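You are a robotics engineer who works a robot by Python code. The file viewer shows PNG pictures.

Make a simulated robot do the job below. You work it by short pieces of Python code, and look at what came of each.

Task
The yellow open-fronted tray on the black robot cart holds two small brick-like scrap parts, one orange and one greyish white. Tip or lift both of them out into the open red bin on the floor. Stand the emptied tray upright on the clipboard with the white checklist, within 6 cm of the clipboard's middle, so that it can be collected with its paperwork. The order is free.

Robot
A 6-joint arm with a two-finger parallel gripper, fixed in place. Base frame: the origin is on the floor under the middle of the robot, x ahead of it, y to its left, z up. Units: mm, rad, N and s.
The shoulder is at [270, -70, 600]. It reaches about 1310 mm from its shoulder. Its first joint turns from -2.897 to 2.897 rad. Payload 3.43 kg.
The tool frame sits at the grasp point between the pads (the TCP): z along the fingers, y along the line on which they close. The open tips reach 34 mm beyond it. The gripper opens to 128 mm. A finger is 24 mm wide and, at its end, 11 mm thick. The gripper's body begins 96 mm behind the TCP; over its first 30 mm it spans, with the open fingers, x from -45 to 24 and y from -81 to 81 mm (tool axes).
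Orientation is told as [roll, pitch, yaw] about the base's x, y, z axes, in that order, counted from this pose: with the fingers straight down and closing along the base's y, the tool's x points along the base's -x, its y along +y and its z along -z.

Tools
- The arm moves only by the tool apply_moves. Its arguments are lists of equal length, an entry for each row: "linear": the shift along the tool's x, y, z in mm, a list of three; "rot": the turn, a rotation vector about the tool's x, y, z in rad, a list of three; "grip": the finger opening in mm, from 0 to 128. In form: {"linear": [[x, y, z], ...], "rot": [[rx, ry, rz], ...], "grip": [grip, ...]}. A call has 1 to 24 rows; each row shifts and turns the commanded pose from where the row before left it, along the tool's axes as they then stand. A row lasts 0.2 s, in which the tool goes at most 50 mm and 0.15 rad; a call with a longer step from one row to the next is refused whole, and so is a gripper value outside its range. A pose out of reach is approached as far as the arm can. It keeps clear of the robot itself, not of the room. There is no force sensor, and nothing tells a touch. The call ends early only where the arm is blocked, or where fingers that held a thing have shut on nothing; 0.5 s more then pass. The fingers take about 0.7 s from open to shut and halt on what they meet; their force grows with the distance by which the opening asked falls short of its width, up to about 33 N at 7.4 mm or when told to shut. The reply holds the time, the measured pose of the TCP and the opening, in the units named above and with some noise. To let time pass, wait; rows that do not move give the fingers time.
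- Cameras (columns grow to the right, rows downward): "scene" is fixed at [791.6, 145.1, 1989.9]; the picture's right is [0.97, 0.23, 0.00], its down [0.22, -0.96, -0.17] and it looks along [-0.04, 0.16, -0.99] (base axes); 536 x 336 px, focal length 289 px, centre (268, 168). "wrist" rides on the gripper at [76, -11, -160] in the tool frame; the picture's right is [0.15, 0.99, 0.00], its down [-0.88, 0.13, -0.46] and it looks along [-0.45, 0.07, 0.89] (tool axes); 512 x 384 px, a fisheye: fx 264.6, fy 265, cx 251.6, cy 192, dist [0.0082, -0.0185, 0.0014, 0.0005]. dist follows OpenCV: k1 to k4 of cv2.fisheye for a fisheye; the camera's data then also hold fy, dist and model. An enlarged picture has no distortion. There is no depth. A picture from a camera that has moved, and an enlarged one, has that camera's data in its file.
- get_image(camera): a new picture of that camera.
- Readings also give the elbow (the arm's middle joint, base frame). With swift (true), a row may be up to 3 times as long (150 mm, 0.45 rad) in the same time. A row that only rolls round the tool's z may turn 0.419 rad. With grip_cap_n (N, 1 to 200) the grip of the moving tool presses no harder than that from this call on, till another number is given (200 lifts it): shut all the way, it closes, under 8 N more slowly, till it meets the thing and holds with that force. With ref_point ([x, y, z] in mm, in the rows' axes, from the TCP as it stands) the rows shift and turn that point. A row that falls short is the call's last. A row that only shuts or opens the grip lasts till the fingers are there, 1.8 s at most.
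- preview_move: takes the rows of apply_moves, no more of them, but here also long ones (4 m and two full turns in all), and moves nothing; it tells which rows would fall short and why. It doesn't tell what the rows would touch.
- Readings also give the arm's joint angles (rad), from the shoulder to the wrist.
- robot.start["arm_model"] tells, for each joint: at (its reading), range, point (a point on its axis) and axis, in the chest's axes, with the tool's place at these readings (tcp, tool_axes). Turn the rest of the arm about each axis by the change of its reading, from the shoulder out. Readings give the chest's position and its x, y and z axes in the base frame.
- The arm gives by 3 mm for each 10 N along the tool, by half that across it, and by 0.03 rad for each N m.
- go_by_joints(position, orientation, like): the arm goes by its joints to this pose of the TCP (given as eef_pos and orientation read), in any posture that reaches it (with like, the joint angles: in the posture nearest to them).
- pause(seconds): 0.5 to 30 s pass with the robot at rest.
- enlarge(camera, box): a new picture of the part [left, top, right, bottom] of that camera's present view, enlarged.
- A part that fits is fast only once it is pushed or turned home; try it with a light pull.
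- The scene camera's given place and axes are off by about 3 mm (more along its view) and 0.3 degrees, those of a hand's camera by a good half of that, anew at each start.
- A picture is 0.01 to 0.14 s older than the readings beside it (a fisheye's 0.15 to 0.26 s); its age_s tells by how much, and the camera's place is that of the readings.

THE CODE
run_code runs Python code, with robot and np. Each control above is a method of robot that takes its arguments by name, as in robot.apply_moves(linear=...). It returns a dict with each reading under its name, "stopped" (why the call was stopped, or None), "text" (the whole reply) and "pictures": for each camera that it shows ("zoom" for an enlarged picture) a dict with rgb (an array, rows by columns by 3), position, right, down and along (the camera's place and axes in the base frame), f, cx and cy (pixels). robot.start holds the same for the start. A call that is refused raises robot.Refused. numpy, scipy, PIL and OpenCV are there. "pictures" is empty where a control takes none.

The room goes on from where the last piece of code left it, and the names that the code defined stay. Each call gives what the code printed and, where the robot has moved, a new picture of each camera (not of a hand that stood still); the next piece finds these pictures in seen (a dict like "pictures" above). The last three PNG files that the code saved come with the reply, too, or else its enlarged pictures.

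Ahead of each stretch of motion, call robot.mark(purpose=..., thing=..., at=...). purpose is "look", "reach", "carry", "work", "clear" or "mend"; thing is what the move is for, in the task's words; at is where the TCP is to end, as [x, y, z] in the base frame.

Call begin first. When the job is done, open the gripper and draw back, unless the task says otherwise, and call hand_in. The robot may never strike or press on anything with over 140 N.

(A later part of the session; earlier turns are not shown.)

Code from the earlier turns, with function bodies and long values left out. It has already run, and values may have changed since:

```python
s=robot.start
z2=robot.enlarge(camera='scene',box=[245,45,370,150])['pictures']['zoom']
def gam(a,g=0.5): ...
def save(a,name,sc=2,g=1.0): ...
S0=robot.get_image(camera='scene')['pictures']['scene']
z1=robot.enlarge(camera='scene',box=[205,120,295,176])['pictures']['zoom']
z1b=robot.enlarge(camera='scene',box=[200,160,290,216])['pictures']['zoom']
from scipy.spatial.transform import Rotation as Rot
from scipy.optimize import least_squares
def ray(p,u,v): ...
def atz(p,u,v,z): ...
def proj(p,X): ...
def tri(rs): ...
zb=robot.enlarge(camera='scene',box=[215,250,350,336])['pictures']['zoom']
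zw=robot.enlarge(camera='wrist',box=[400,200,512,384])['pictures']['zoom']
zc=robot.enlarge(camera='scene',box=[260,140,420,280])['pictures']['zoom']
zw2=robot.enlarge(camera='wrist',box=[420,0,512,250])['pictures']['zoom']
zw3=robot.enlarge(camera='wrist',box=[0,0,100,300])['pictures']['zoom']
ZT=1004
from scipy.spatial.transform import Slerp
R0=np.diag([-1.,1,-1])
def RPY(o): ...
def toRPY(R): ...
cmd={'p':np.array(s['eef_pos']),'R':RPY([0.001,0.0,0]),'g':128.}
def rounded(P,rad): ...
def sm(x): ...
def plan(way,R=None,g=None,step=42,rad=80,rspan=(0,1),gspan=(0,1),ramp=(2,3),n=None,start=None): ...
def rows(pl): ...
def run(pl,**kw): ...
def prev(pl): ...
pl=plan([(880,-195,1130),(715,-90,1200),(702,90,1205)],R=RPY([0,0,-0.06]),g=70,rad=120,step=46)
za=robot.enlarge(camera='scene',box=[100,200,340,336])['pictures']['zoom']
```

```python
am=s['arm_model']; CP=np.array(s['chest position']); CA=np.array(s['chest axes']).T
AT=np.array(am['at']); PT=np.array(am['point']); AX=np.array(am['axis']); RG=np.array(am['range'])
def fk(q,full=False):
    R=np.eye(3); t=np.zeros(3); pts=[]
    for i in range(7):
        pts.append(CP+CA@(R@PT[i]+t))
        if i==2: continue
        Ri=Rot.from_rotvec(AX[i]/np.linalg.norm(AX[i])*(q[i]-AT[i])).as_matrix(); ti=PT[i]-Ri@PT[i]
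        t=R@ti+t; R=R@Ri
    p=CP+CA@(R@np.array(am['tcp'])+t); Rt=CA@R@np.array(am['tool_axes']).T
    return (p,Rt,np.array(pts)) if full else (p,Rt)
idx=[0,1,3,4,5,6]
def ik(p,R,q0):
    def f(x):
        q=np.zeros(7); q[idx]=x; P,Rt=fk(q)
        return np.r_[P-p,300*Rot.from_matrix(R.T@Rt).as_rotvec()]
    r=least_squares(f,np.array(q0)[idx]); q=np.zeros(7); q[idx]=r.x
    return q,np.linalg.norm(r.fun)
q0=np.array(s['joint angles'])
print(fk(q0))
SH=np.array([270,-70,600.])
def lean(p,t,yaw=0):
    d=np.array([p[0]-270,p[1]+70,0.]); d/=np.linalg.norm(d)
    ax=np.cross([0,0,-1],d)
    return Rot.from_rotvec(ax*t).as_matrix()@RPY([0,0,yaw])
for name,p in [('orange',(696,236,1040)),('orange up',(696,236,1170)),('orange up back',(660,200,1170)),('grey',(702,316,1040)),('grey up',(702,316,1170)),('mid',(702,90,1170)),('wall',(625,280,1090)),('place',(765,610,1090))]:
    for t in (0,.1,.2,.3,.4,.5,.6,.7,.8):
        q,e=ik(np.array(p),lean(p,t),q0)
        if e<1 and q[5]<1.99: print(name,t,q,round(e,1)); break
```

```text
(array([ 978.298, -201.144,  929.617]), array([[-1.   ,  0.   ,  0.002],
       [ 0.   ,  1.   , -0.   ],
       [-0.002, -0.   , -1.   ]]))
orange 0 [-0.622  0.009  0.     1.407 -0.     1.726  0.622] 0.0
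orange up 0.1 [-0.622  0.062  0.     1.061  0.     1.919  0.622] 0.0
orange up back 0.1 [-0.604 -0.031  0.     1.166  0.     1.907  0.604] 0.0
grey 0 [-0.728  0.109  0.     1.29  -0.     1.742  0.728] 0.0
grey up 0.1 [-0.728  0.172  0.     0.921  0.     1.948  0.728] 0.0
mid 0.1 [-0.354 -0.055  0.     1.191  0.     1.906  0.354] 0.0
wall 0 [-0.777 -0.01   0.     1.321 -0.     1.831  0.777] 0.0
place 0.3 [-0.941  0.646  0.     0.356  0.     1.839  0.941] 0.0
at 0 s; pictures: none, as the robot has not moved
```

```python
qnow=q0.copy()
def chk(pl,q=None,show=True):
    q=qnow if q is None else q; out=[]
    for p,R in zip(pl[0],pl[1]):
        q,e=ik(p,R,q); pts=fk(q,True)[2]; out.append(q)
        if show: print(p.round(0),q.round(2),'err %.1f'%e,'elbow',pts[3].round(0),'wrist',pts[5].round(0))
    return np.array(out)
pl=plan([(880,-195,1120),(710,-90,1185),(690,100,1190)],R=RPY([0.03,-0.15,-0.08]),g=60,rad=120,step=46,rspan=(0,0.7))
Q=chk(pl)
pv=robot.preview_move(**rows(pl))['text']; print(pv)
if 'short' not in pv or 'no row' in pv.lower():
    robot.mark(purpose='reach',thing='orange scrap part',at=[696,236,1043])
    out=run(pl); qnow=np.array(out['joint angles'])
    W1=robot.get_image(camera='wrist')['pictures']['wrist']; save(W1['rgb'],'w1.png',2.5,0.6)
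```

```text
[ 982. -203.  927.] [ 0.18  0.35  0.    1.2   0.    1.59 -0.18] err 0.0 elbow [ 504. -114. 1122.] wrist [ 982. -203. 1178.]
[ 975. -202.  940.] [ 0.19  0.34  0.    1.19  0.    1.62 -0.19] err 0.0 elbow [ 498. -113. 1124.] wrist [ 975. -202. 1191.]
[ 961. -201.  966.] [ 0.19  0.32  0.    1.16  0.    1.65 -0.19] err 0.0 elbow [ 487. -111. 1129.] wrist [ 960. -202. 1217.]
[ 941. -200. 1005.] [ 0.19  0.29  0.    1.13  0.01  1.71 -0.18] err 0.0 elbow [ 471. -109. 1136.] wrist [ 937. -200. 1255.]
[ 920. -197. 1043.] [ 0.2   0.26  0.    1.09  0.01  1.76 -0.18] err 0.0 elbow [ 454. -107. 1142.] wrist [ 910. -199. 1293.]
[ 894. -191. 1078.] [ 0.2   0.22  0.    1.07  0.02  1.8  -0.16] err 0.0 elbow [ 433. -103. 1149.] wrist [ 880. -193. 1328.]
[ 865. -180. 1109.] [ 0.19  0.17  0.    1.07  0.03  1.83 -0.14] err 0.0 elbow [ 407.  -97. 1156.] wrist [ 845. -183. 1359.]
[ 833. -164. 1133.] [ 0.18  0.11  0.    1.09  0.03  1.84 -0.12] err 0.0 elbow [ 376.  -89. 1163.] wrist [ 807. -168. 1383.]
[ 798. -145. 1151.] [ 0.16  0.05  0.    1.12  0.04  1.85 -0.08] err 0.0 elbow [ 340.  -81. 1169.] wrist [ 767. -149. 1400.]
[ 765. -120. 1164.] [ 0.12 -0.01  0.    1.17  0.03  1.85 -0.03] err 0.0 elbow [ 305.  -74. 1173.] wrist [ 729. -124. 1412.]
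[ 737.  -88. 1174.] [ 0.05 -0.06  0.    1.19  0.03  1.86  0.04] err 0.0 elbow [ 278.  -70. 1174.] wrist [ 699.  -92. 1422.]
[ 717.  -50. 1182.] [-0.04 -0.09  0.    1.2   0.01  1.88  0.12] err 0.0 elbow [ 262.  -70. 1174.] wrist [ 679.  -54. 1430.]
[ 704.   -8. 1186.] [-0.14 -0.1   0.    1.2  -0.    1.89  0.22] err 0.0 elbow [ 255.  -72. 1174.] wrist [ 666.  -13. 1434.]
[ 697.   35. 1188.] [-0.25 -0.1   0.    1.19 -0.02  1.89  0.32] err 0.0 elbow [ 259.  -73. 1174.] wrist [ 659.   30. 1436.]
[ 693.   67. 1189.] [-0.33 -0.09  0.    1.18 -0.03  1.9   0.4 ] err 0.0 elbow [ 265.  -71. 1174.] wrist [ 655.   63. 1437.]
[ 691.   89. 1190.] [-0.38 -0.08  0.    1.17 -0.04  1.9   0.44] err 0.0 elbow [ 271.  -69. 1174.] wrist [ 653.   85. 1438.]
[ 690.  100. 1190.] [-0.41 -0.07  0.    1.16 -0.05  1.9   0.47] err 0.0 elbow [ 274.  -68. 1174.] wrist [ 652.   95. 1438.]
every row is in reach
clock: 4.3
eef_pos: [688.2, 100.0, 1190.0]
orientation: [0.028, -0.151, -0.078]
width: 61.1
joint angles: [-0.415, -0.073, 0.0, 1.162, -0.051, 1.906, 0.471]
elbow: [273.0, -70.4, 1172.4]
joints allow a turn about the tool's z of: [2.443, -3.491]
chest position: [269.9, -0.1, 597.9]
chest axes: [[1.0, 0.0001, -0.0014], [-0.0001, 1.0, 0.0004], [0.0014, -0.0004, 1.0]]
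cmd [ 690.  100. 1190.] [ 0.03 -0.15 -0.08] rows 16
at 4 s; pictures: scene, wrist, w1.png
```

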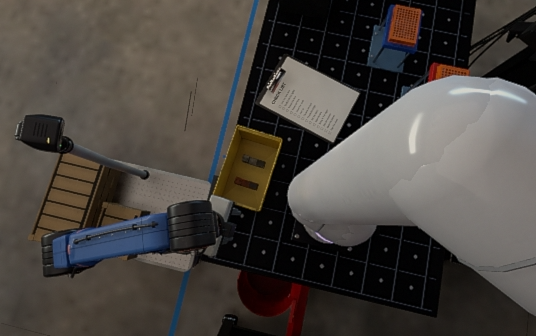

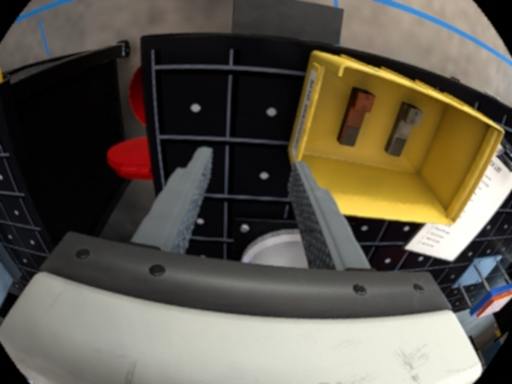

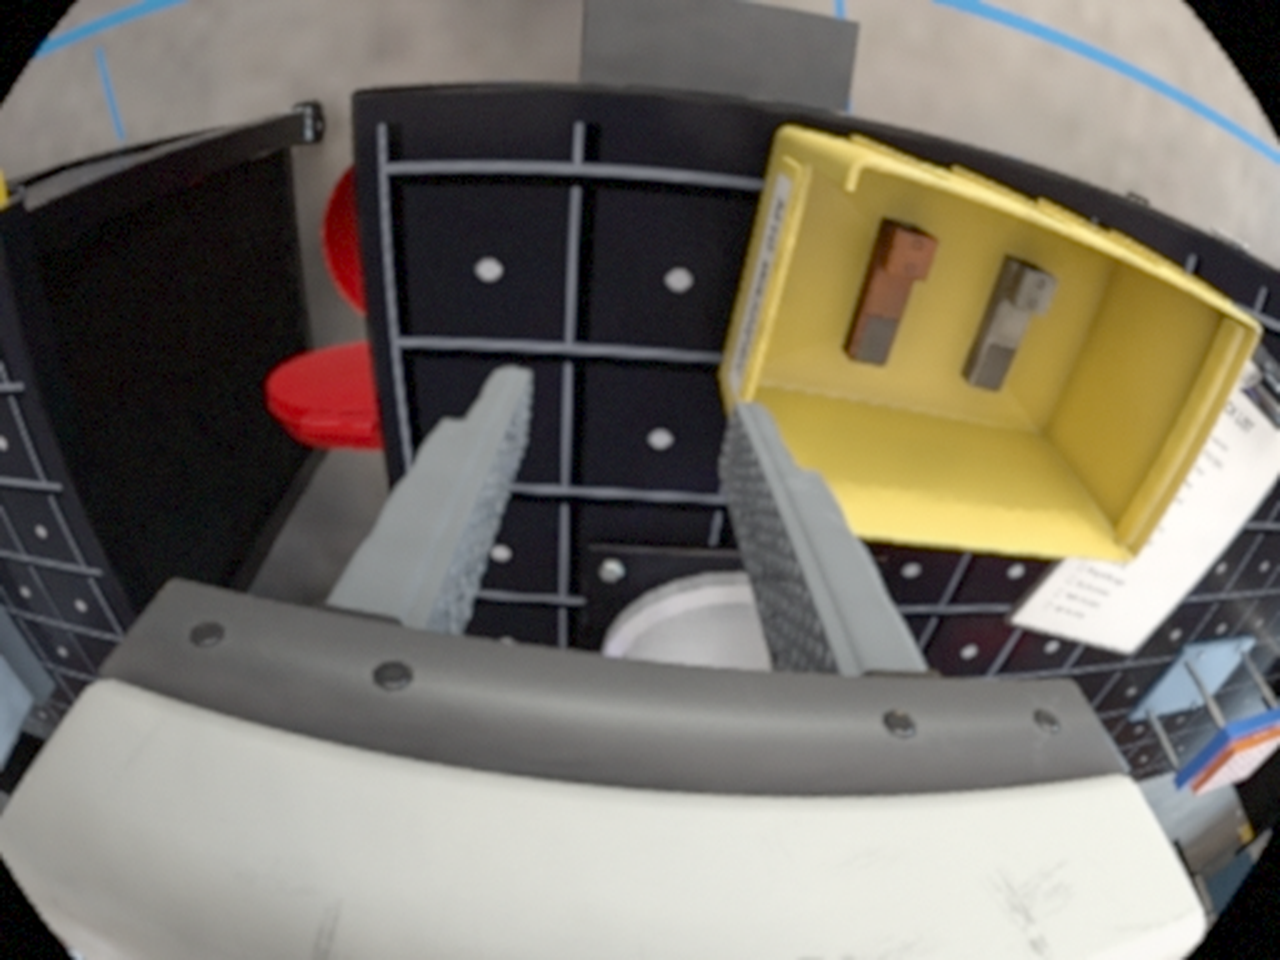

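```python
a1=robot.enlarge(camera='wrist',box=[325,70,435,170])['pictures']['zoom']; save(a1['rgb'],'a1.png',2,0.7)
a2=robot.enlarge(camera='wrist',box=[280,40,505,230])['pictures']['zoom']; save(a2['rgb'],'a2.png',2.5,0.8)
a3=robot.enlarge(camera='scene',box=[140,160,280,280])['pictures']['zoom']; save(a3['rgb'],'a3.png',2.5,0.6)
print([atz(W1,u/2.5,v/2.5,ZT) for u,v in [(488,269),(678,279),(659,438)]])
print([atz(zc,u/2.5,v/2.5,ZT) for u,v in [(40,631),(82,455),(252,495)]])
```

```text
[array([ 696.434,   28.409, 1004.   ]), array([ 696.461,  128.169, 1004.   ]), array([ 795.312,  127.541, 1004.   ])]
[array([ 706.318,   29.13 , 1004.   ]), array([ 705.718,  127.518, 1004.   ]), array([ 803.715,  127.712, 1004.   ])]
at 4 s; pictures: a1.png, a2.png, a3.png
```

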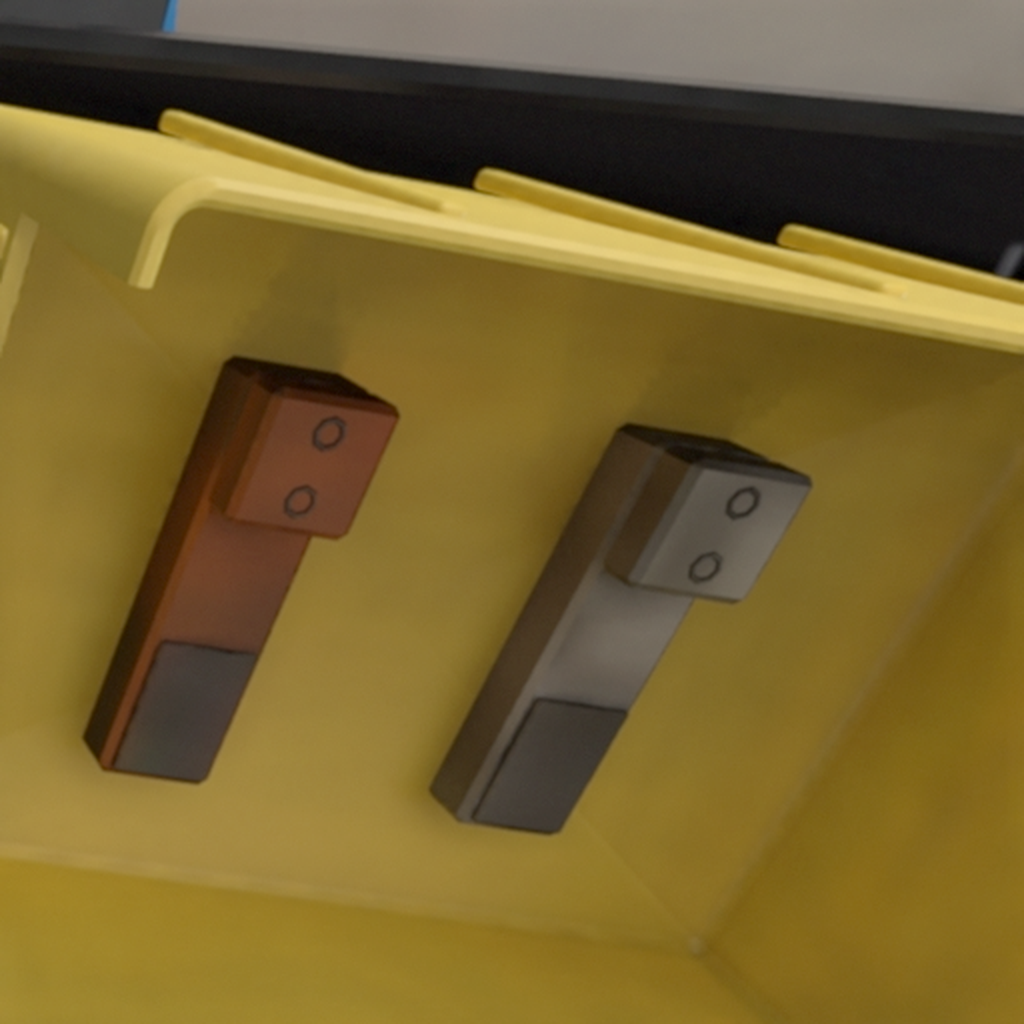

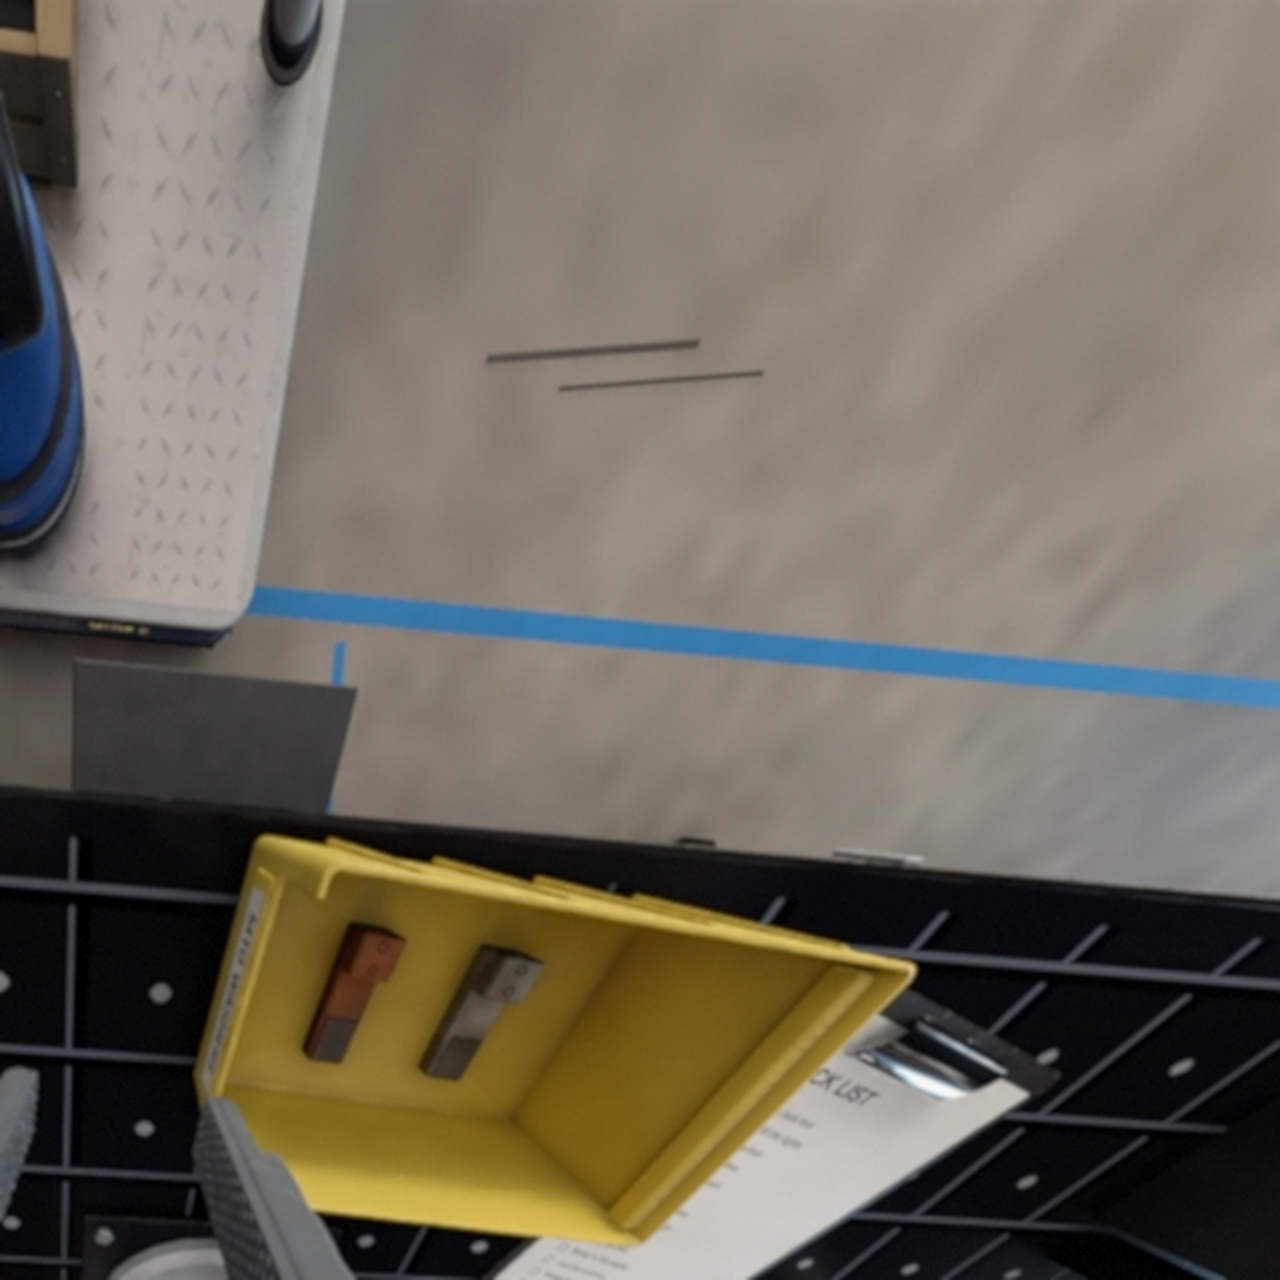

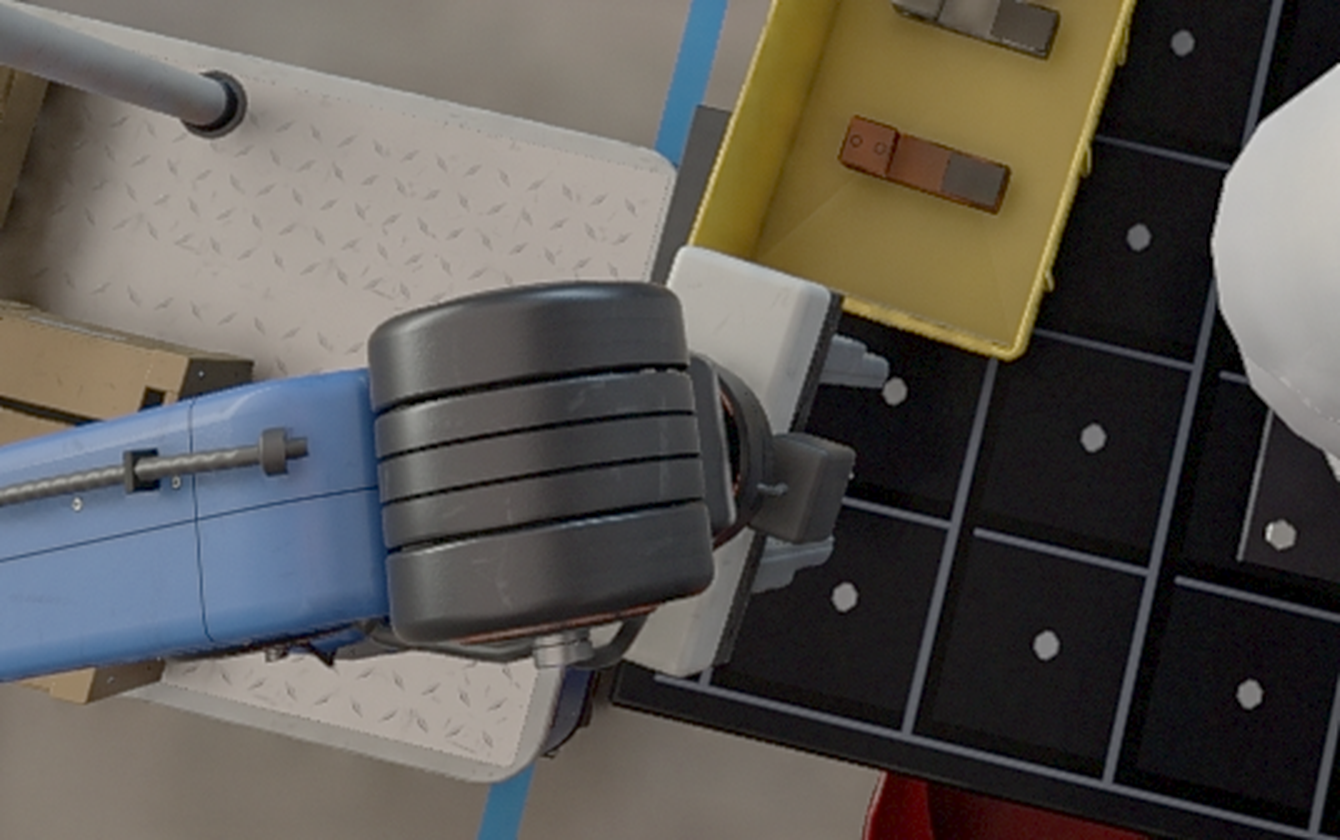

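```python
def cen(p,u,v,r=5):
    g=p['rgb'].astype(float).mean(2); u0,v0=int(round(u)),int(round(v))
    w=g[v0-r:v0+r+1,u0-r:u0+r+1]; t=(w.max()+np.median(w))/2; w=np.clip(w-t*0.8,0,None)
    yy,xx=np.mgrid[v0-r:v0+r+1,u0-r:u0+r+1]
    return (w*xx).sum()/w.sum()+.5,(w*yy).sum()/w.sum()+.5
OBS={}
def ob(n,p,u,v,sc,w=1.): OBS.setdefault(n,[]).append((p,u/sc,v/sc,w))
DOT=[]
def dot(i,j,p,u,v,sc): DOT.append((i,j,p,u/sc,v/sc))
for i,j,u,v in [(0,0,40,631),(0,1,82,455),(1,0,212,673),(1,1,252,495),(1,2,291,322),(1,3,329,156),(2,0,386,714),(3,0,561,757),(4,0,737,798),(5,1,945,657),(6,1,1123,700),(2,4,529,32)]: dot(i,j,zc,u,v,2.5)
for i,j,u,v in [(0,0,488,269),(0,1,678,279),(1,1,659,438),(2,0,500,553),(2,3,911,569),(2,4,1016,571),(3,4,969,651),(3,5,1052,647)]: dot(i,j,W1,u,v,2.5)
for i,j,u,v in [(0,1,160,993),(1,1,144,1128)]: dot(i,j,a2,u,v,2.5)
dot(3,0,zw,838,258,2)
ob('o1',z1b,544,302,2.5);ob('o1',a1,329,433,2)
ob('o2',z1b,595,318,2.5);ob('o2',a1,300,501,2)
ob('g1',z1,582,566,2.5);ob('g1',a1,743,502,2)
ob('g2',z1,632,582,2.5);ob('g2',a1,705,567,2)
ob('op1',z1b,722,406,2.5);ob('op1',a1,163,642,2)
ob('op2',z1b,747,328,2.5);ob('op2',a1,256,654,2)
ob('op3',z1b,836,443,2.5);ob('op3',a1,112,768,2)
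ob('op4',z1b,861,364,2.5);ob('op4',a1,204,780,2)
ob('gp1',z1,755,671,2.5);ob('gp1',a1,537,699,2)
ob('gp2',z1,782,594,2.5);ob('gp2',a1,626,710,2)
ob('gp3',z1,868,707,2.5);ob('gp3',a1,473,820,2)
ob('gp4',z1,894,630,2.5);ob('gp4',a1,558,831,2)
ob('rimBL',z1,483,90,2.5);ob('rimBL',a2,911,968,2.5)
ob('rimBR',z1,1143,285,2.5);ob('rimBR',a2,640,1243,2.5)
ob('rimFL',z1b,196,543,2.5);ob('rimFL',a1,185,192,2)
ob('floorBL',z1,545,268,2.5);ob('floorBL',a2,634,930,2.5)
ob('pap_sw',z2,115,187,1); 
ob('pap_se',z2,349,312,1); ob('pap_se',W1,1012,622,2.5)
ob('pap_ne',z2,435,154,1); ob('pap_ne',W1,1129,654,2.5)
ob('pap_nw',z2,204,37,1); ob('pap_nw',a2,1030,1095,2.5)
def isscene(p): return abs(p['position'][2]-1989.9)<1
def corr(p,x):
    d=x[:6] if isscene(p) else x[6:12]
    M=np.stack([p['right'],p['down'],p['along']],1); M2=M@Rot.from_rotvec(d[3:]).as_matrix()
    q=dict(p); q.update(position=np.array(p['position'])+M@d[:3],right=M2[:,0],down=M2[:,1],along=M2[:,2]); return q
def BA():
    names=[n for n in OBS if len(OBS[n])>1]
    X0=np.concatenate([tri([ray(p,u,v) for p,u,v,w in OBS[n]])[0] for n in names])
    def res(p,u,v,X,x):
        sg=0.0006 if isscene(p) else 0.0025
        o,d=ray(corr(p,x),u,v); e=(X-o)/np.linalg.norm(X-o)
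        return (e-d)/sg
    def f(x):
        r=[x[:6]/np.array([3,3,6,.0052,.0052,.0052]),x[6:12]/np.array([1.7,1.7,3,.003,.003,.003])]
        gx,gy,gz,px,py,th=x[12:18]
        for i,j,p,u,v in DOT: r.append(res(p,u,v,np.array([gx+px*i-th*py*j,gy+py*j+th*px*i,gz]),x))
        for k,n in enumerate(names):
            for p,u,v,w in OBS[n]: r.append(w*res(p,u,v,x[18+3*k:21+3*k],x))
        return np.concatenate(r)
    r=least_squares(f,np.r_[np.zeros(12),700,29,1004,98,98,0,X0],loss='soft_l1',x_scale='jac')
    print('cost',r.cost,'n',len(r.fun),'max',abs(r.fun).max()); print(r.x[:6],r.x[6:12],r.x[12:18])
    P={n:r.x[18+3*k:21+3*k] for k,n in enumerate(names)}
    for n in P: print(n,P[n].round(1))
    return r.x,P
XC,PTS=BA()
```

```text
cost 15.008650648007666 n 195 max 7.392893301759695
[-2.423 -2.74  -7.24   0.001 -0.004  0.005] [-0.562  0.175  2.404  0.001  0.001  0.001] [ 697.394   28.969 1002.418   98.698   99.642   -0.003]
o1 [ 654.4  240.1 1036.1]
o2 [ 666.4  239.1 1035.8]
g1 [ 661.   319.9 1035.8]
g2 [ 673.   318.8 1035.9]
op1 [ 698.   227.  1024.7]
op2 [ 699.3  245.7 1025.1]
op3 [ 725.2  224.5 1024.9]
op4 [ 726.5  243.4 1025.9]
gp1 [ 704.3  306.7 1024.7]
gp2 [ 706.   325.9 1024.1]
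gp3 [ 731.6  304.2 1025.4]
gp4 [ 733.2  323.2 1025.3]
rimBL [ 628.5  398.3 1127.1]
rimBR [ 773.5  387.6 1126.9]
rimFL [ 610.3  168.1 1129.2]
floorBL [ 632.8  392.1 1012. ]
pap_se [ 949.3  447.4 1009.5]
pap_ne [1010.   650.  1009.7]
pap_nw [ 724.3  732.7 1010.5]
at 4 s; pictures: none, as the robot has not moved
```

```python
def atxy(p,u,v,xy):
    o,d=ray(corr(p,XC),u,v); t=(np.array(xy)-o[:2])@d[:2]/(d[:2]@d[:2]); return o+t*d
print(atxy(a1,84/2,738/2,(728,222.7)),atxy(a1,430/2,790/2,(734.6,302.3)))
YAW=-0.085
pl=plan([(680,238,1175),(681,237.6,1095)],R=RPY([0,0,YAW]),g=54,rad=70,step=40,rspan=(0.35,1))
Q=chk(pl)
pv=robot.preview_move(**rows(pl))['text']; print(pv)
if 'every row' in pv:
    robot.mark(purpose='reach',thing='orange scrap part',at=[681,238,1046])
    out=run(pl); qnow=np.array(out['joint angles'])
    W2=robot.get_image(camera='wrist')['pictures']['wrist']; save(W2['rgb'],'w2.png',2.5,0.7)
    b1=robot.enlarge(camera='wrist',box=[200,70,380,210])['pictures']['zoom']; save(b1['rgb'],'b1.png',2.5,0.7)
```

```text
[ 726.818  223.932 1006.698] [ 733.018  303.375 1008.174]
[ 690.  100. 1190.] [-0.41 -0.07  0.    1.16 -0.05  1.9   0.47] err 0.0 elbow [ 274.  -68. 1174.] wrist [ 652.   95. 1438.]
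[ 689.  112. 1189.] [-0.43 -0.06  0.    1.16 -0.05  1.9   0.49] err 0.0 elbow [ 277.  -66. 1174.] wrist [ 651.  107. 1437.]
[ 687.  135. 1186.] [-0.49 -0.05  0.    1.15 -0.06  1.9   0.54] err 0.0 elbow [ 283.  -63. 1174.] wrist [ 649.  131. 1434.]
[ 685.  171. 1182.] [-0.56 -0.03  0.    1.14 -0.07  1.89  0.61] err 0.0 elbow [ 294.  -55. 1173.] wrist [ 647.  166. 1430.]
[ 683.  204. 1172.] [-0.61  0.01  0.    1.12 -0.06  1.91  0.67] err 0.0 elbow [ 309.  -42. 1172.] wrist [ 653.  201. 1421.]
[ 681.  229. 1147.] [-0.64  0.03  0.    1.15 -0.03  1.91  0.71] err 0.0 elbow [ 319.  -32. 1170.] wrist [ 666.  227. 1398.]
[ 681.  237. 1122.] [-0.64  0.03  0.    1.2  -0.01  1.89  0.73] err 0.0 elbow [ 320.  -32. 1170.] wrist [ 676.  236. 1373.]
[ 681.  238. 1104.] [-0.64  0.03  0.    1.25 -0.    1.86  0.73] err 0.0 elbow [ 317.  -34. 1171.] wrist [ 680.  238. 1355.]
[ 681.  238. 1095.] [-0.64  0.02  0.    1.28 -0.    1.84  0.73] err 0.0 elbow [ 315.  -36. 1171.] wrist [ 681.  238. 1346.]
every row is in reach
clock: 6.3
eef_pos: [678.0, 237.7, 1094.7]
orientation: [0.003, -0.003, -0.083]
width: 55.0
joint angles: [-0.648, 0.014, 0.0, 1.281, -0.002, 1.843, 0.733]
elbow: [312.5, -38.0, 1172.6]
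joints allow a turn about the tool's z of: [2.269, -3.665]
chest position: [270.1, 0.2, 598.0]
chest axes: [[1.0, 0.0002, -0.0014], [-0.0002, 1.0, 0.0], [0.0014, 0.0, 1.0]]
cmd [ 681.   237.6 1095. ] [ 0.     0.    -0.085] rows 8
at 6 s; pictures: scene, wrist, w2.png, b1.png
```

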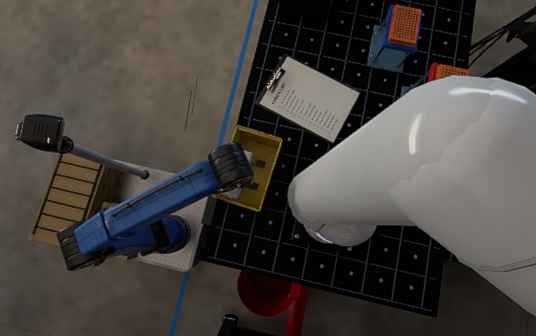

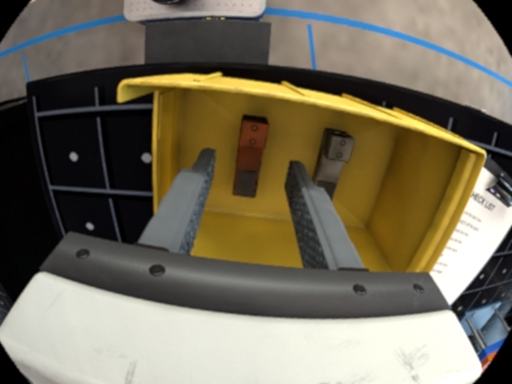

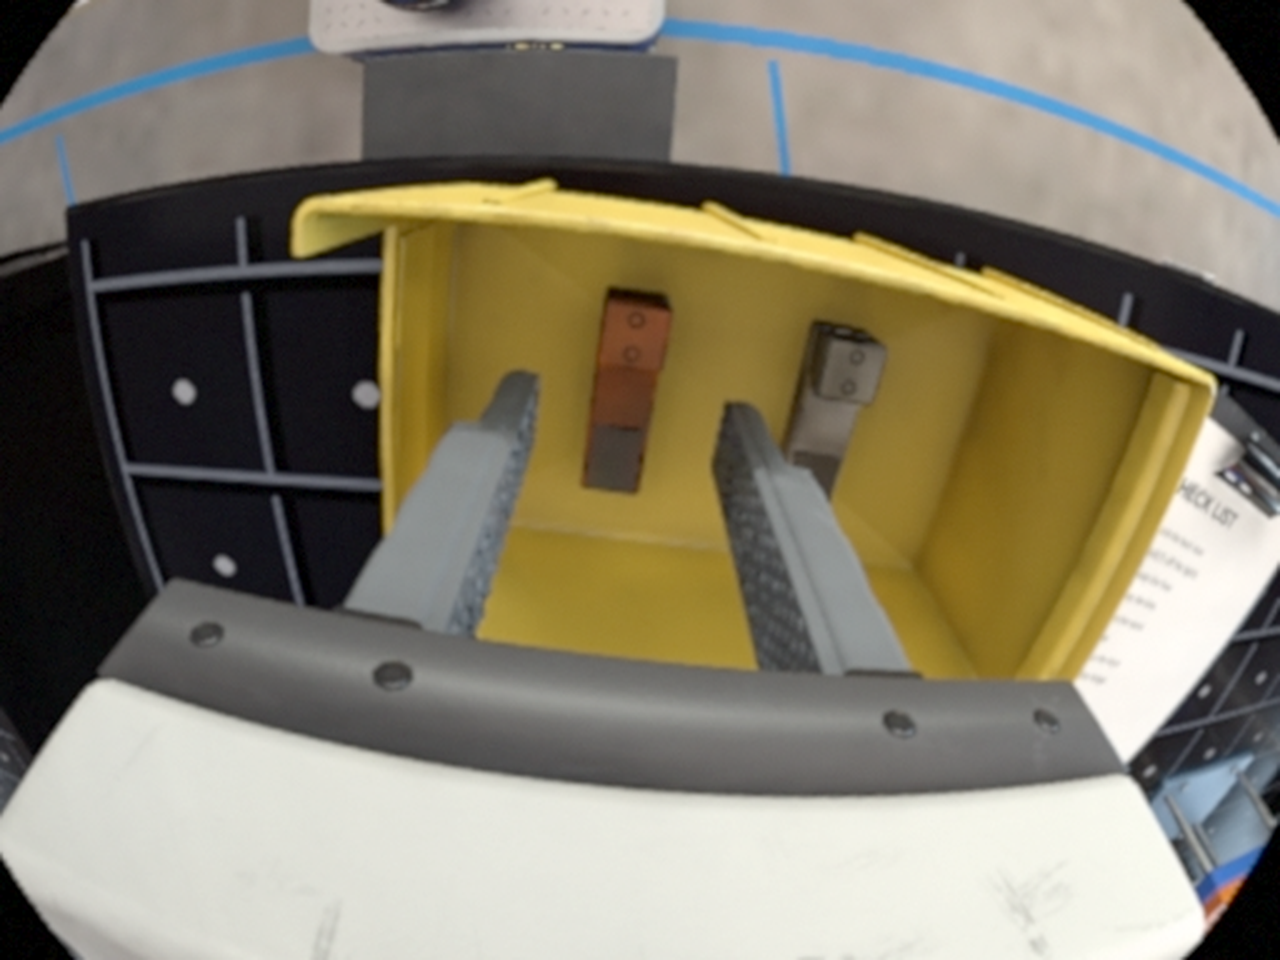

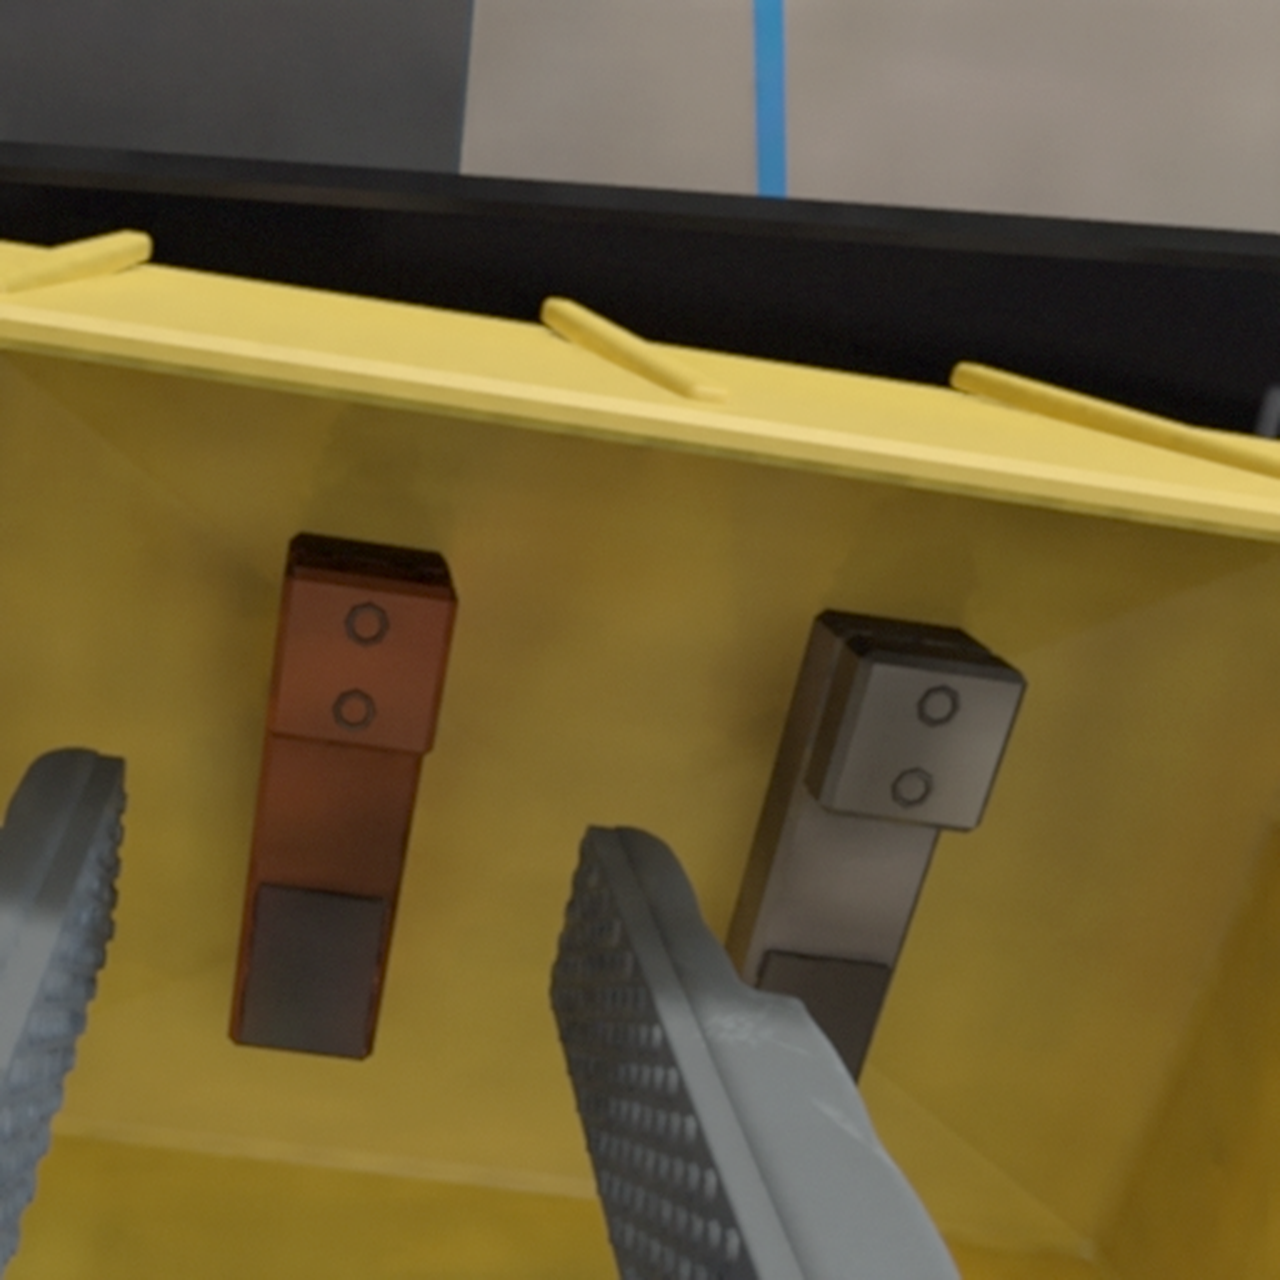

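```python
for n,u,v in [('o1',367,623),('o2',354,709),('g1',938,705),('g2',911,787),('op1',260,885),('op2',384,897),('op3',243,1043),('op4',365,1056),('gp1',769,952),('gp2',888,966)]: ob(n,b1,u,v,2.5)
ob('rimBL',W2,1213,384,2.5); ob('rimFL',W2,303,207,2.5)
ob('floorBR',b1,1098,1252,2.5); ob('floorBR',a1,697,947,2)
ob('gbot',b1,822,612,2.5); ob('gbot',a1,622,426,2)
ob('obot',b1,296,535,2.5); ob('obot',a1,230,358,2)
ob('rib1b',b1,143,238,2.5); ob('rib1b',a1,168,117,2)
ob('rib2b',b1,553,306,2.5); ob('rib2b',a1,484,176,2)
ob('rib3b',b1,962,372,2.5); ob('rib3b',a1,788,232,2)
ob('rib2t',b1,712,394,2.5); ob('rib2t',a1,895,291,2)
for i,j,u,v in [(0,0,183,391),(0,1,366,394),(1,0,224,565)]: dot(i,j,W2,u,v,2.5)
XC,PTS=BA()
```

```text
cost 24.37946988527337 n 282 max 7.1991697515633
[-4.623 -4.385 -5.443 -0.002 -0.006  0.003] [-0.657 -1.092 -0.787  0.001 -0.002 -0.004] [ 694.904   27.183 1003.984   98.381   99.299    0.   ]
o1 [ 651.4  237.7 1037.7]
o2 [ 663.3  236.8 1037.3]
g1 [ 657.8  317.  1036.9]
g2 [ 669.7  316.  1036.7]
op1 [ 694.8  224.7 1026.2]
op2 [ 696.   243.6 1025.6]
op3 [ 722.   222.6 1026. ]
op4 [ 723.3  242.  1026.1]
gp1 [ 700.9  304.  1026. ]
gp2 [ 702.6  323.3 1025. ]
gp3 [ 728.1  301.8 1027. ]
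gp4 [ 729.7  320.7 1026.7]
rimBL [ 625.2  395.8 1126.7]
rimBR [ 769.7  385.3 1127.9]
rimFL [ 607.4  166.9 1128.9]
floorBL [ 629.5  389.  1013.4]
pap_se [ 944.7  445.  1010.6]
pap_ne [1004.7  647.2 1009.7]
pap_nw [ 719.7  729.2 1009.8]
floorBR [ 763.8  379.3 1010.1]
gbot [ 651.2  305.3 1013.3]
obot [ 645.3  227.2 1011.7]
rib1b [ 607.8  204.5 1009.6]
rib2b [ 612.3  260.4 1015.2]
rib3b [ 616.8  316.7 1017.2]
rib2t [ 612.3  261.2 1119.6]
at 6 s; pictures: none, as the robot has not moved
```

```python
def addgrip(pl,g,n=1):
    ps,Rs,gs=pl
    return np.vstack([ps]+[ps[-1]]*n),list(Rs)+[Rs[-1]]*n,np.r_[gs,[g]*n]
robot.mark(purpose='reach',thing='orange scrap part',at=[678,236,1048])
pl=addgrip(plan([(681,236,1048)],step=22,ramp=(1,2)),0)
out=run(pl); qnow=np.array(out['joint angles'])
save(robot.get_image(camera='wrist')['pictures']['wrist']['rgb'],'w3.png',2,0.7)
```

```text
clock: 8.2
eef_pos: [680.2, 236.4, 1048.5]
orientation: [0.001, 0.003, -0.085]
width: 23.2
joint angles: [-0.644, -0.012, 0.0, 1.41, 0.002, 1.745, 0.731]
elbow: [301.2, -46.2, 1172.2]
joints allow a turn about the tool's z of: [2.269, -3.665]
chest position: [270.2, 0.2, 598.0]
chest axes: [[1.0, 0.0, -0.0014], [0.0, 1.0, 0.0], [0.0014, 0.0, 1.0]]
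cmd [ 681.  236. 1048.] [ 0.     0.    -0.085] rows 4
at 8 s; pictures: scene, wrist, w3.png
```

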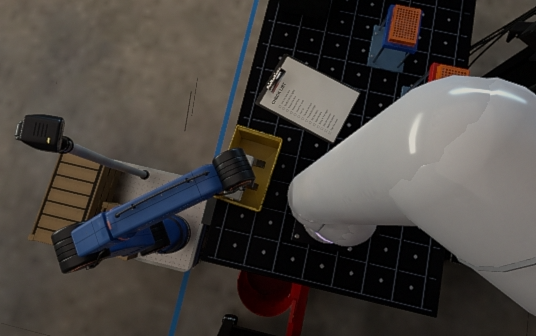

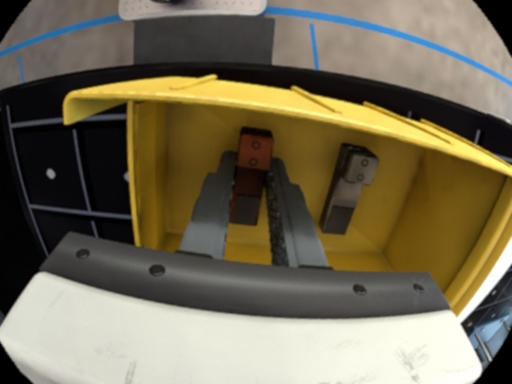

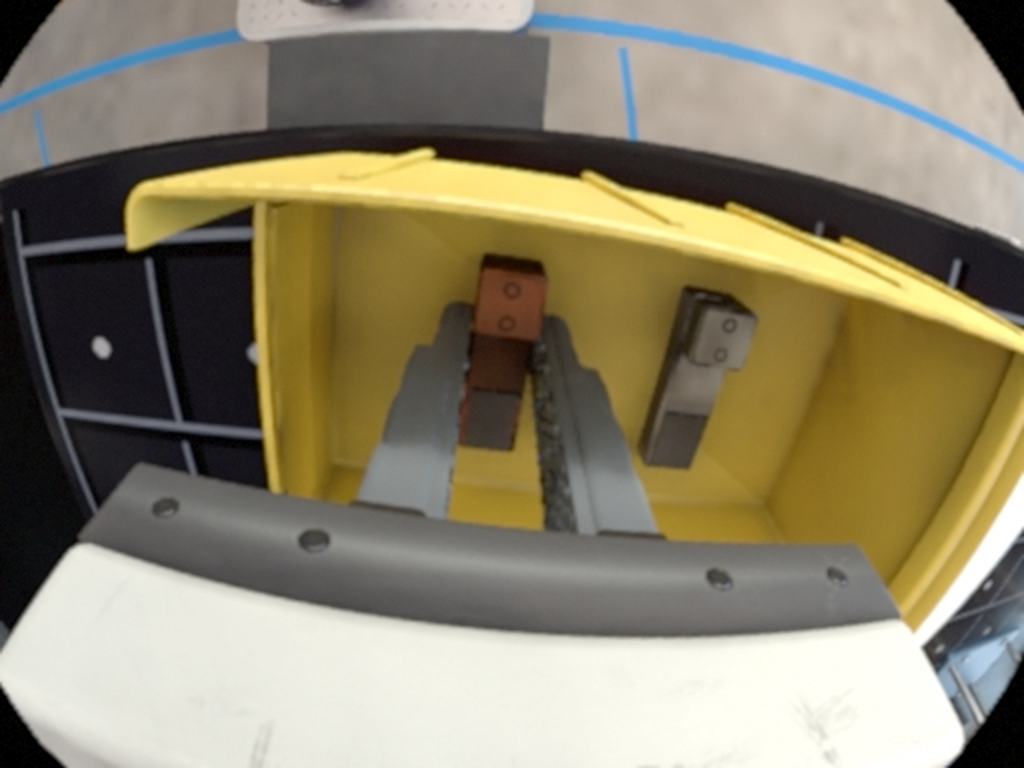

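```python
def plan2(way,keys,g=None,gspan=(0,1),**kw):
    # keys: list of (fraction of path, rotation)
    c=kw.get('start') or cmd; n=1
    while True:
        ps,_,gs=plan(way,g=g,gspan=gspan,n=n,**kw); n=len(ps)-1
        u=np.r_[0,np.cumsum(np.linalg.norm(np.diff(ps,axis=0),axis=1))]; u/=u[-1]
        ku=[0]+[k[0] for k in keys]; kr=[c['R']]+[k[1] for k in keys]
        if ku[-1]<1: ku.append(1); kr.append(kr[-1])
        Rs=Slerp(ku,Rot.from_matrix(kr))(np.clip(u,0,1))
        if (Rs[:-1].inv()*Rs[1:]).magnitude().max()<0.145: return ps,list(Rs.as_matrix()),gs
        n+=1
RL=RPY([0.04,-0.13,YAW]); RV=RPY([0,0,YAW])
pl=plan2([(681,232,1172),(690,60,1172),(820,-196,1140),(842,-198,800)],[(0.03,RV),(0.15,RL),(0.45,RL),(0.8,RV)],rad=[55,100,110],step=47)
Q=chk(pl)
pv=robot.preview_move(**rows(pl))['text']; print(pv)
if 'every row' in pv:
    robot.mark(purpose='carry',thing='orange scrap part',at=[848,-198,380])
    out=run(pl); qnow=np.array(out['joint angles'])
    W4=robot.get_image(camera='wrist')['pictures']['wrist']; save(W4['rgb'],'w4.png',2.5,0.6)
    c1=robot.enlarge(camera='scene',box=[140,210,340,336])['pictures']['zoom']; save(c1['rgb'],'c1.png',2.5,0.6)
```

```text
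[ 681.  236. 1048.] [-0.64 -0.01  0.    1.41 -0.    1.74  0.72] err 0.0 elbow [ 301.  -46. 1172.] wrist [ 681.  236. 1299.]
[ 681.  235. 1064.] [-0.64 -0.    0.    1.37 -0.    1.77  0.72] err 0.0 elbow [ 305.  -44. 1172.] wrist [ 681.  235. 1315.]
[ 681.  234. 1095.] [-0.64  0.01  0.    1.29 -0.01  1.82  0.72] err 0.0 elbow [ 308.  -41. 1172.] wrist [ 674.  233. 1346.]
[ 681.  229. 1141.] [-0.65  0.01  0.    1.18 -0.04  1.86  0.72] err 0.0 elbow [ 310.  -39. 1171.] wrist [ 659.  225. 1391.]
[ 683.  195. 1170.] [-0.6  -0.01  0.    1.15 -0.05  1.88  0.66] err 0.0 elbow [ 299.  -49. 1173.] wrist [ 650.  188. 1419.]
[ 685.  148. 1172.] [-0.5  -0.05  0.    1.19 -0.04  1.88  0.57] err 0.0 elbow [ 282.  -63. 1174.] wrist [ 652.  141. 1421.]
[ 690.  102. 1171.] [-0.4  -0.08  0.    1.22 -0.03  1.87  0.47] err 0.0 elbow [ 268.  -71. 1174.] wrist [ 657.   95. 1420.]
[ 701.   56. 1169.] [-0.29 -0.09  0.    1.23 -0.01  1.87  0.37] err 0.0 elbow [ 261.  -72. 1174.] wrist [ 668.   49. 1418.]
[ 716.   12. 1165.] [-0.18 -0.09  0.    1.24  0.01  1.86  0.26] err 0.0 elbow [ 263.  -71. 1174.] wrist [ 683.    5. 1414.]
[ 736.  -30. 1161.] [-0.07 -0.07  0.    1.23  0.02  1.85  0.16] err 0.0 elbow [ 275.  -69. 1174.] wrist [ 703.  -38. 1409.]
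[ 757.  -72. 1155.] [ 0.02 -0.03  0.    1.2   0.03  1.85  0.07] err 0.0 elbow [ 296.  -70. 1173.] wrist [ 727.  -79. 1405.]
[ 778. -113. 1150.] [ 0.1   0.01  0.    1.16  0.03  1.87 -0.01] err 0.0 elbow [ 322.  -75. 1171.] wrist [ 753. -119. 1399.]
[ 799. -152. 1133.] [ 0.17  0.06  0.    1.15  0.03  1.86 -0.07] err 0.0 elbow [ 345.  -83. 1168.] wrist [ 779. -157. 1384.]
[ 815. -181. 1101.] [ 0.21  0.08  0.    1.2   0.03  1.81 -0.12] err 0.0 elbow [ 357.  -89. 1167.] wrist [ 801. -184. 1352.]
[ 824. -195. 1057.] [ 0.23  0.08  0.    1.29  0.02  1.74 -0.14] err 0.0 elbow [ 359.  -91. 1166.] wrist [ 815. -197. 1308.]
[ 828. -197. 1011.] [ 0.23  0.08  0.    1.39  0.01  1.66 -0.14] err 0.0 elbow [ 356.  -90. 1167.] wrist [ 824. -198. 1262.]
[ 831. -197.  964.] [ 0.22  0.08  0.    1.49 -0.    1.58 -0.14] err 0.0 elbow [ 356.  -90. 1167.] wrist [ 831. -197. 1215.]
[ 834. -197.  917.] [ 0.22  0.08  0.    1.58 -0.    1.48 -0.14] err 0.0 elbow [ 357.  -90. 1167.] wrist [ 834. -197. 1168.]
[ 837. -198.  870.] [ 0.22  0.09  0.    1.67 -0.    1.39 -0.14] err 0.0 elbow [ 362.  -91. 1166.] wrist [ 837. -198. 1121.]
[ 840. -198.  835.] [ 0.22  0.1   0.    1.72 -0.    1.32 -0.14] err 0.0 elbow [ 368.  -92. 1165.] wrist [ 840. -198. 1086.]
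[ 841. -198.  812.] [ 0.22  0.11  0.    1.76 -0.    1.27 -0.14] err 0.0 elbow [ 374.  -93. 1164.] wrist [ 841. -198. 1063.]
[ 842. -198.  800.] [ 0.22  0.12  0.    1.78 -0.    1.25 -0.14] err 0.0 elbow [ 377.  -94. 1163.] wrist [ 842. -198. 1051.]
every row is in reach
clock: 13.5
eef_pos: [841.3, -196.4, 801.6]
orientation: [0.004, 0.0, -0.084]
width: 23.1
joint angles: [0.22, 0.106, 0.0, 1.78, 0.002, 1.253, -0.134]
elbow: [375.6, -96.7, 1165.9]
joints allow a turn about the tool's z of: [3.142, -2.793]
chest position: [271.0, -0.9, 598.2]
chest axes: [[1.0, 0.0, -0.0017], [0.0, 1.0, 0.001], [0.0017, -0.001, 1.0]]
cmd [ 842. -198.  800.] [ 0.     0.    -0.085] rows 21
at 14 s; pictures: scene, wrist, w4.png, c1.png
```

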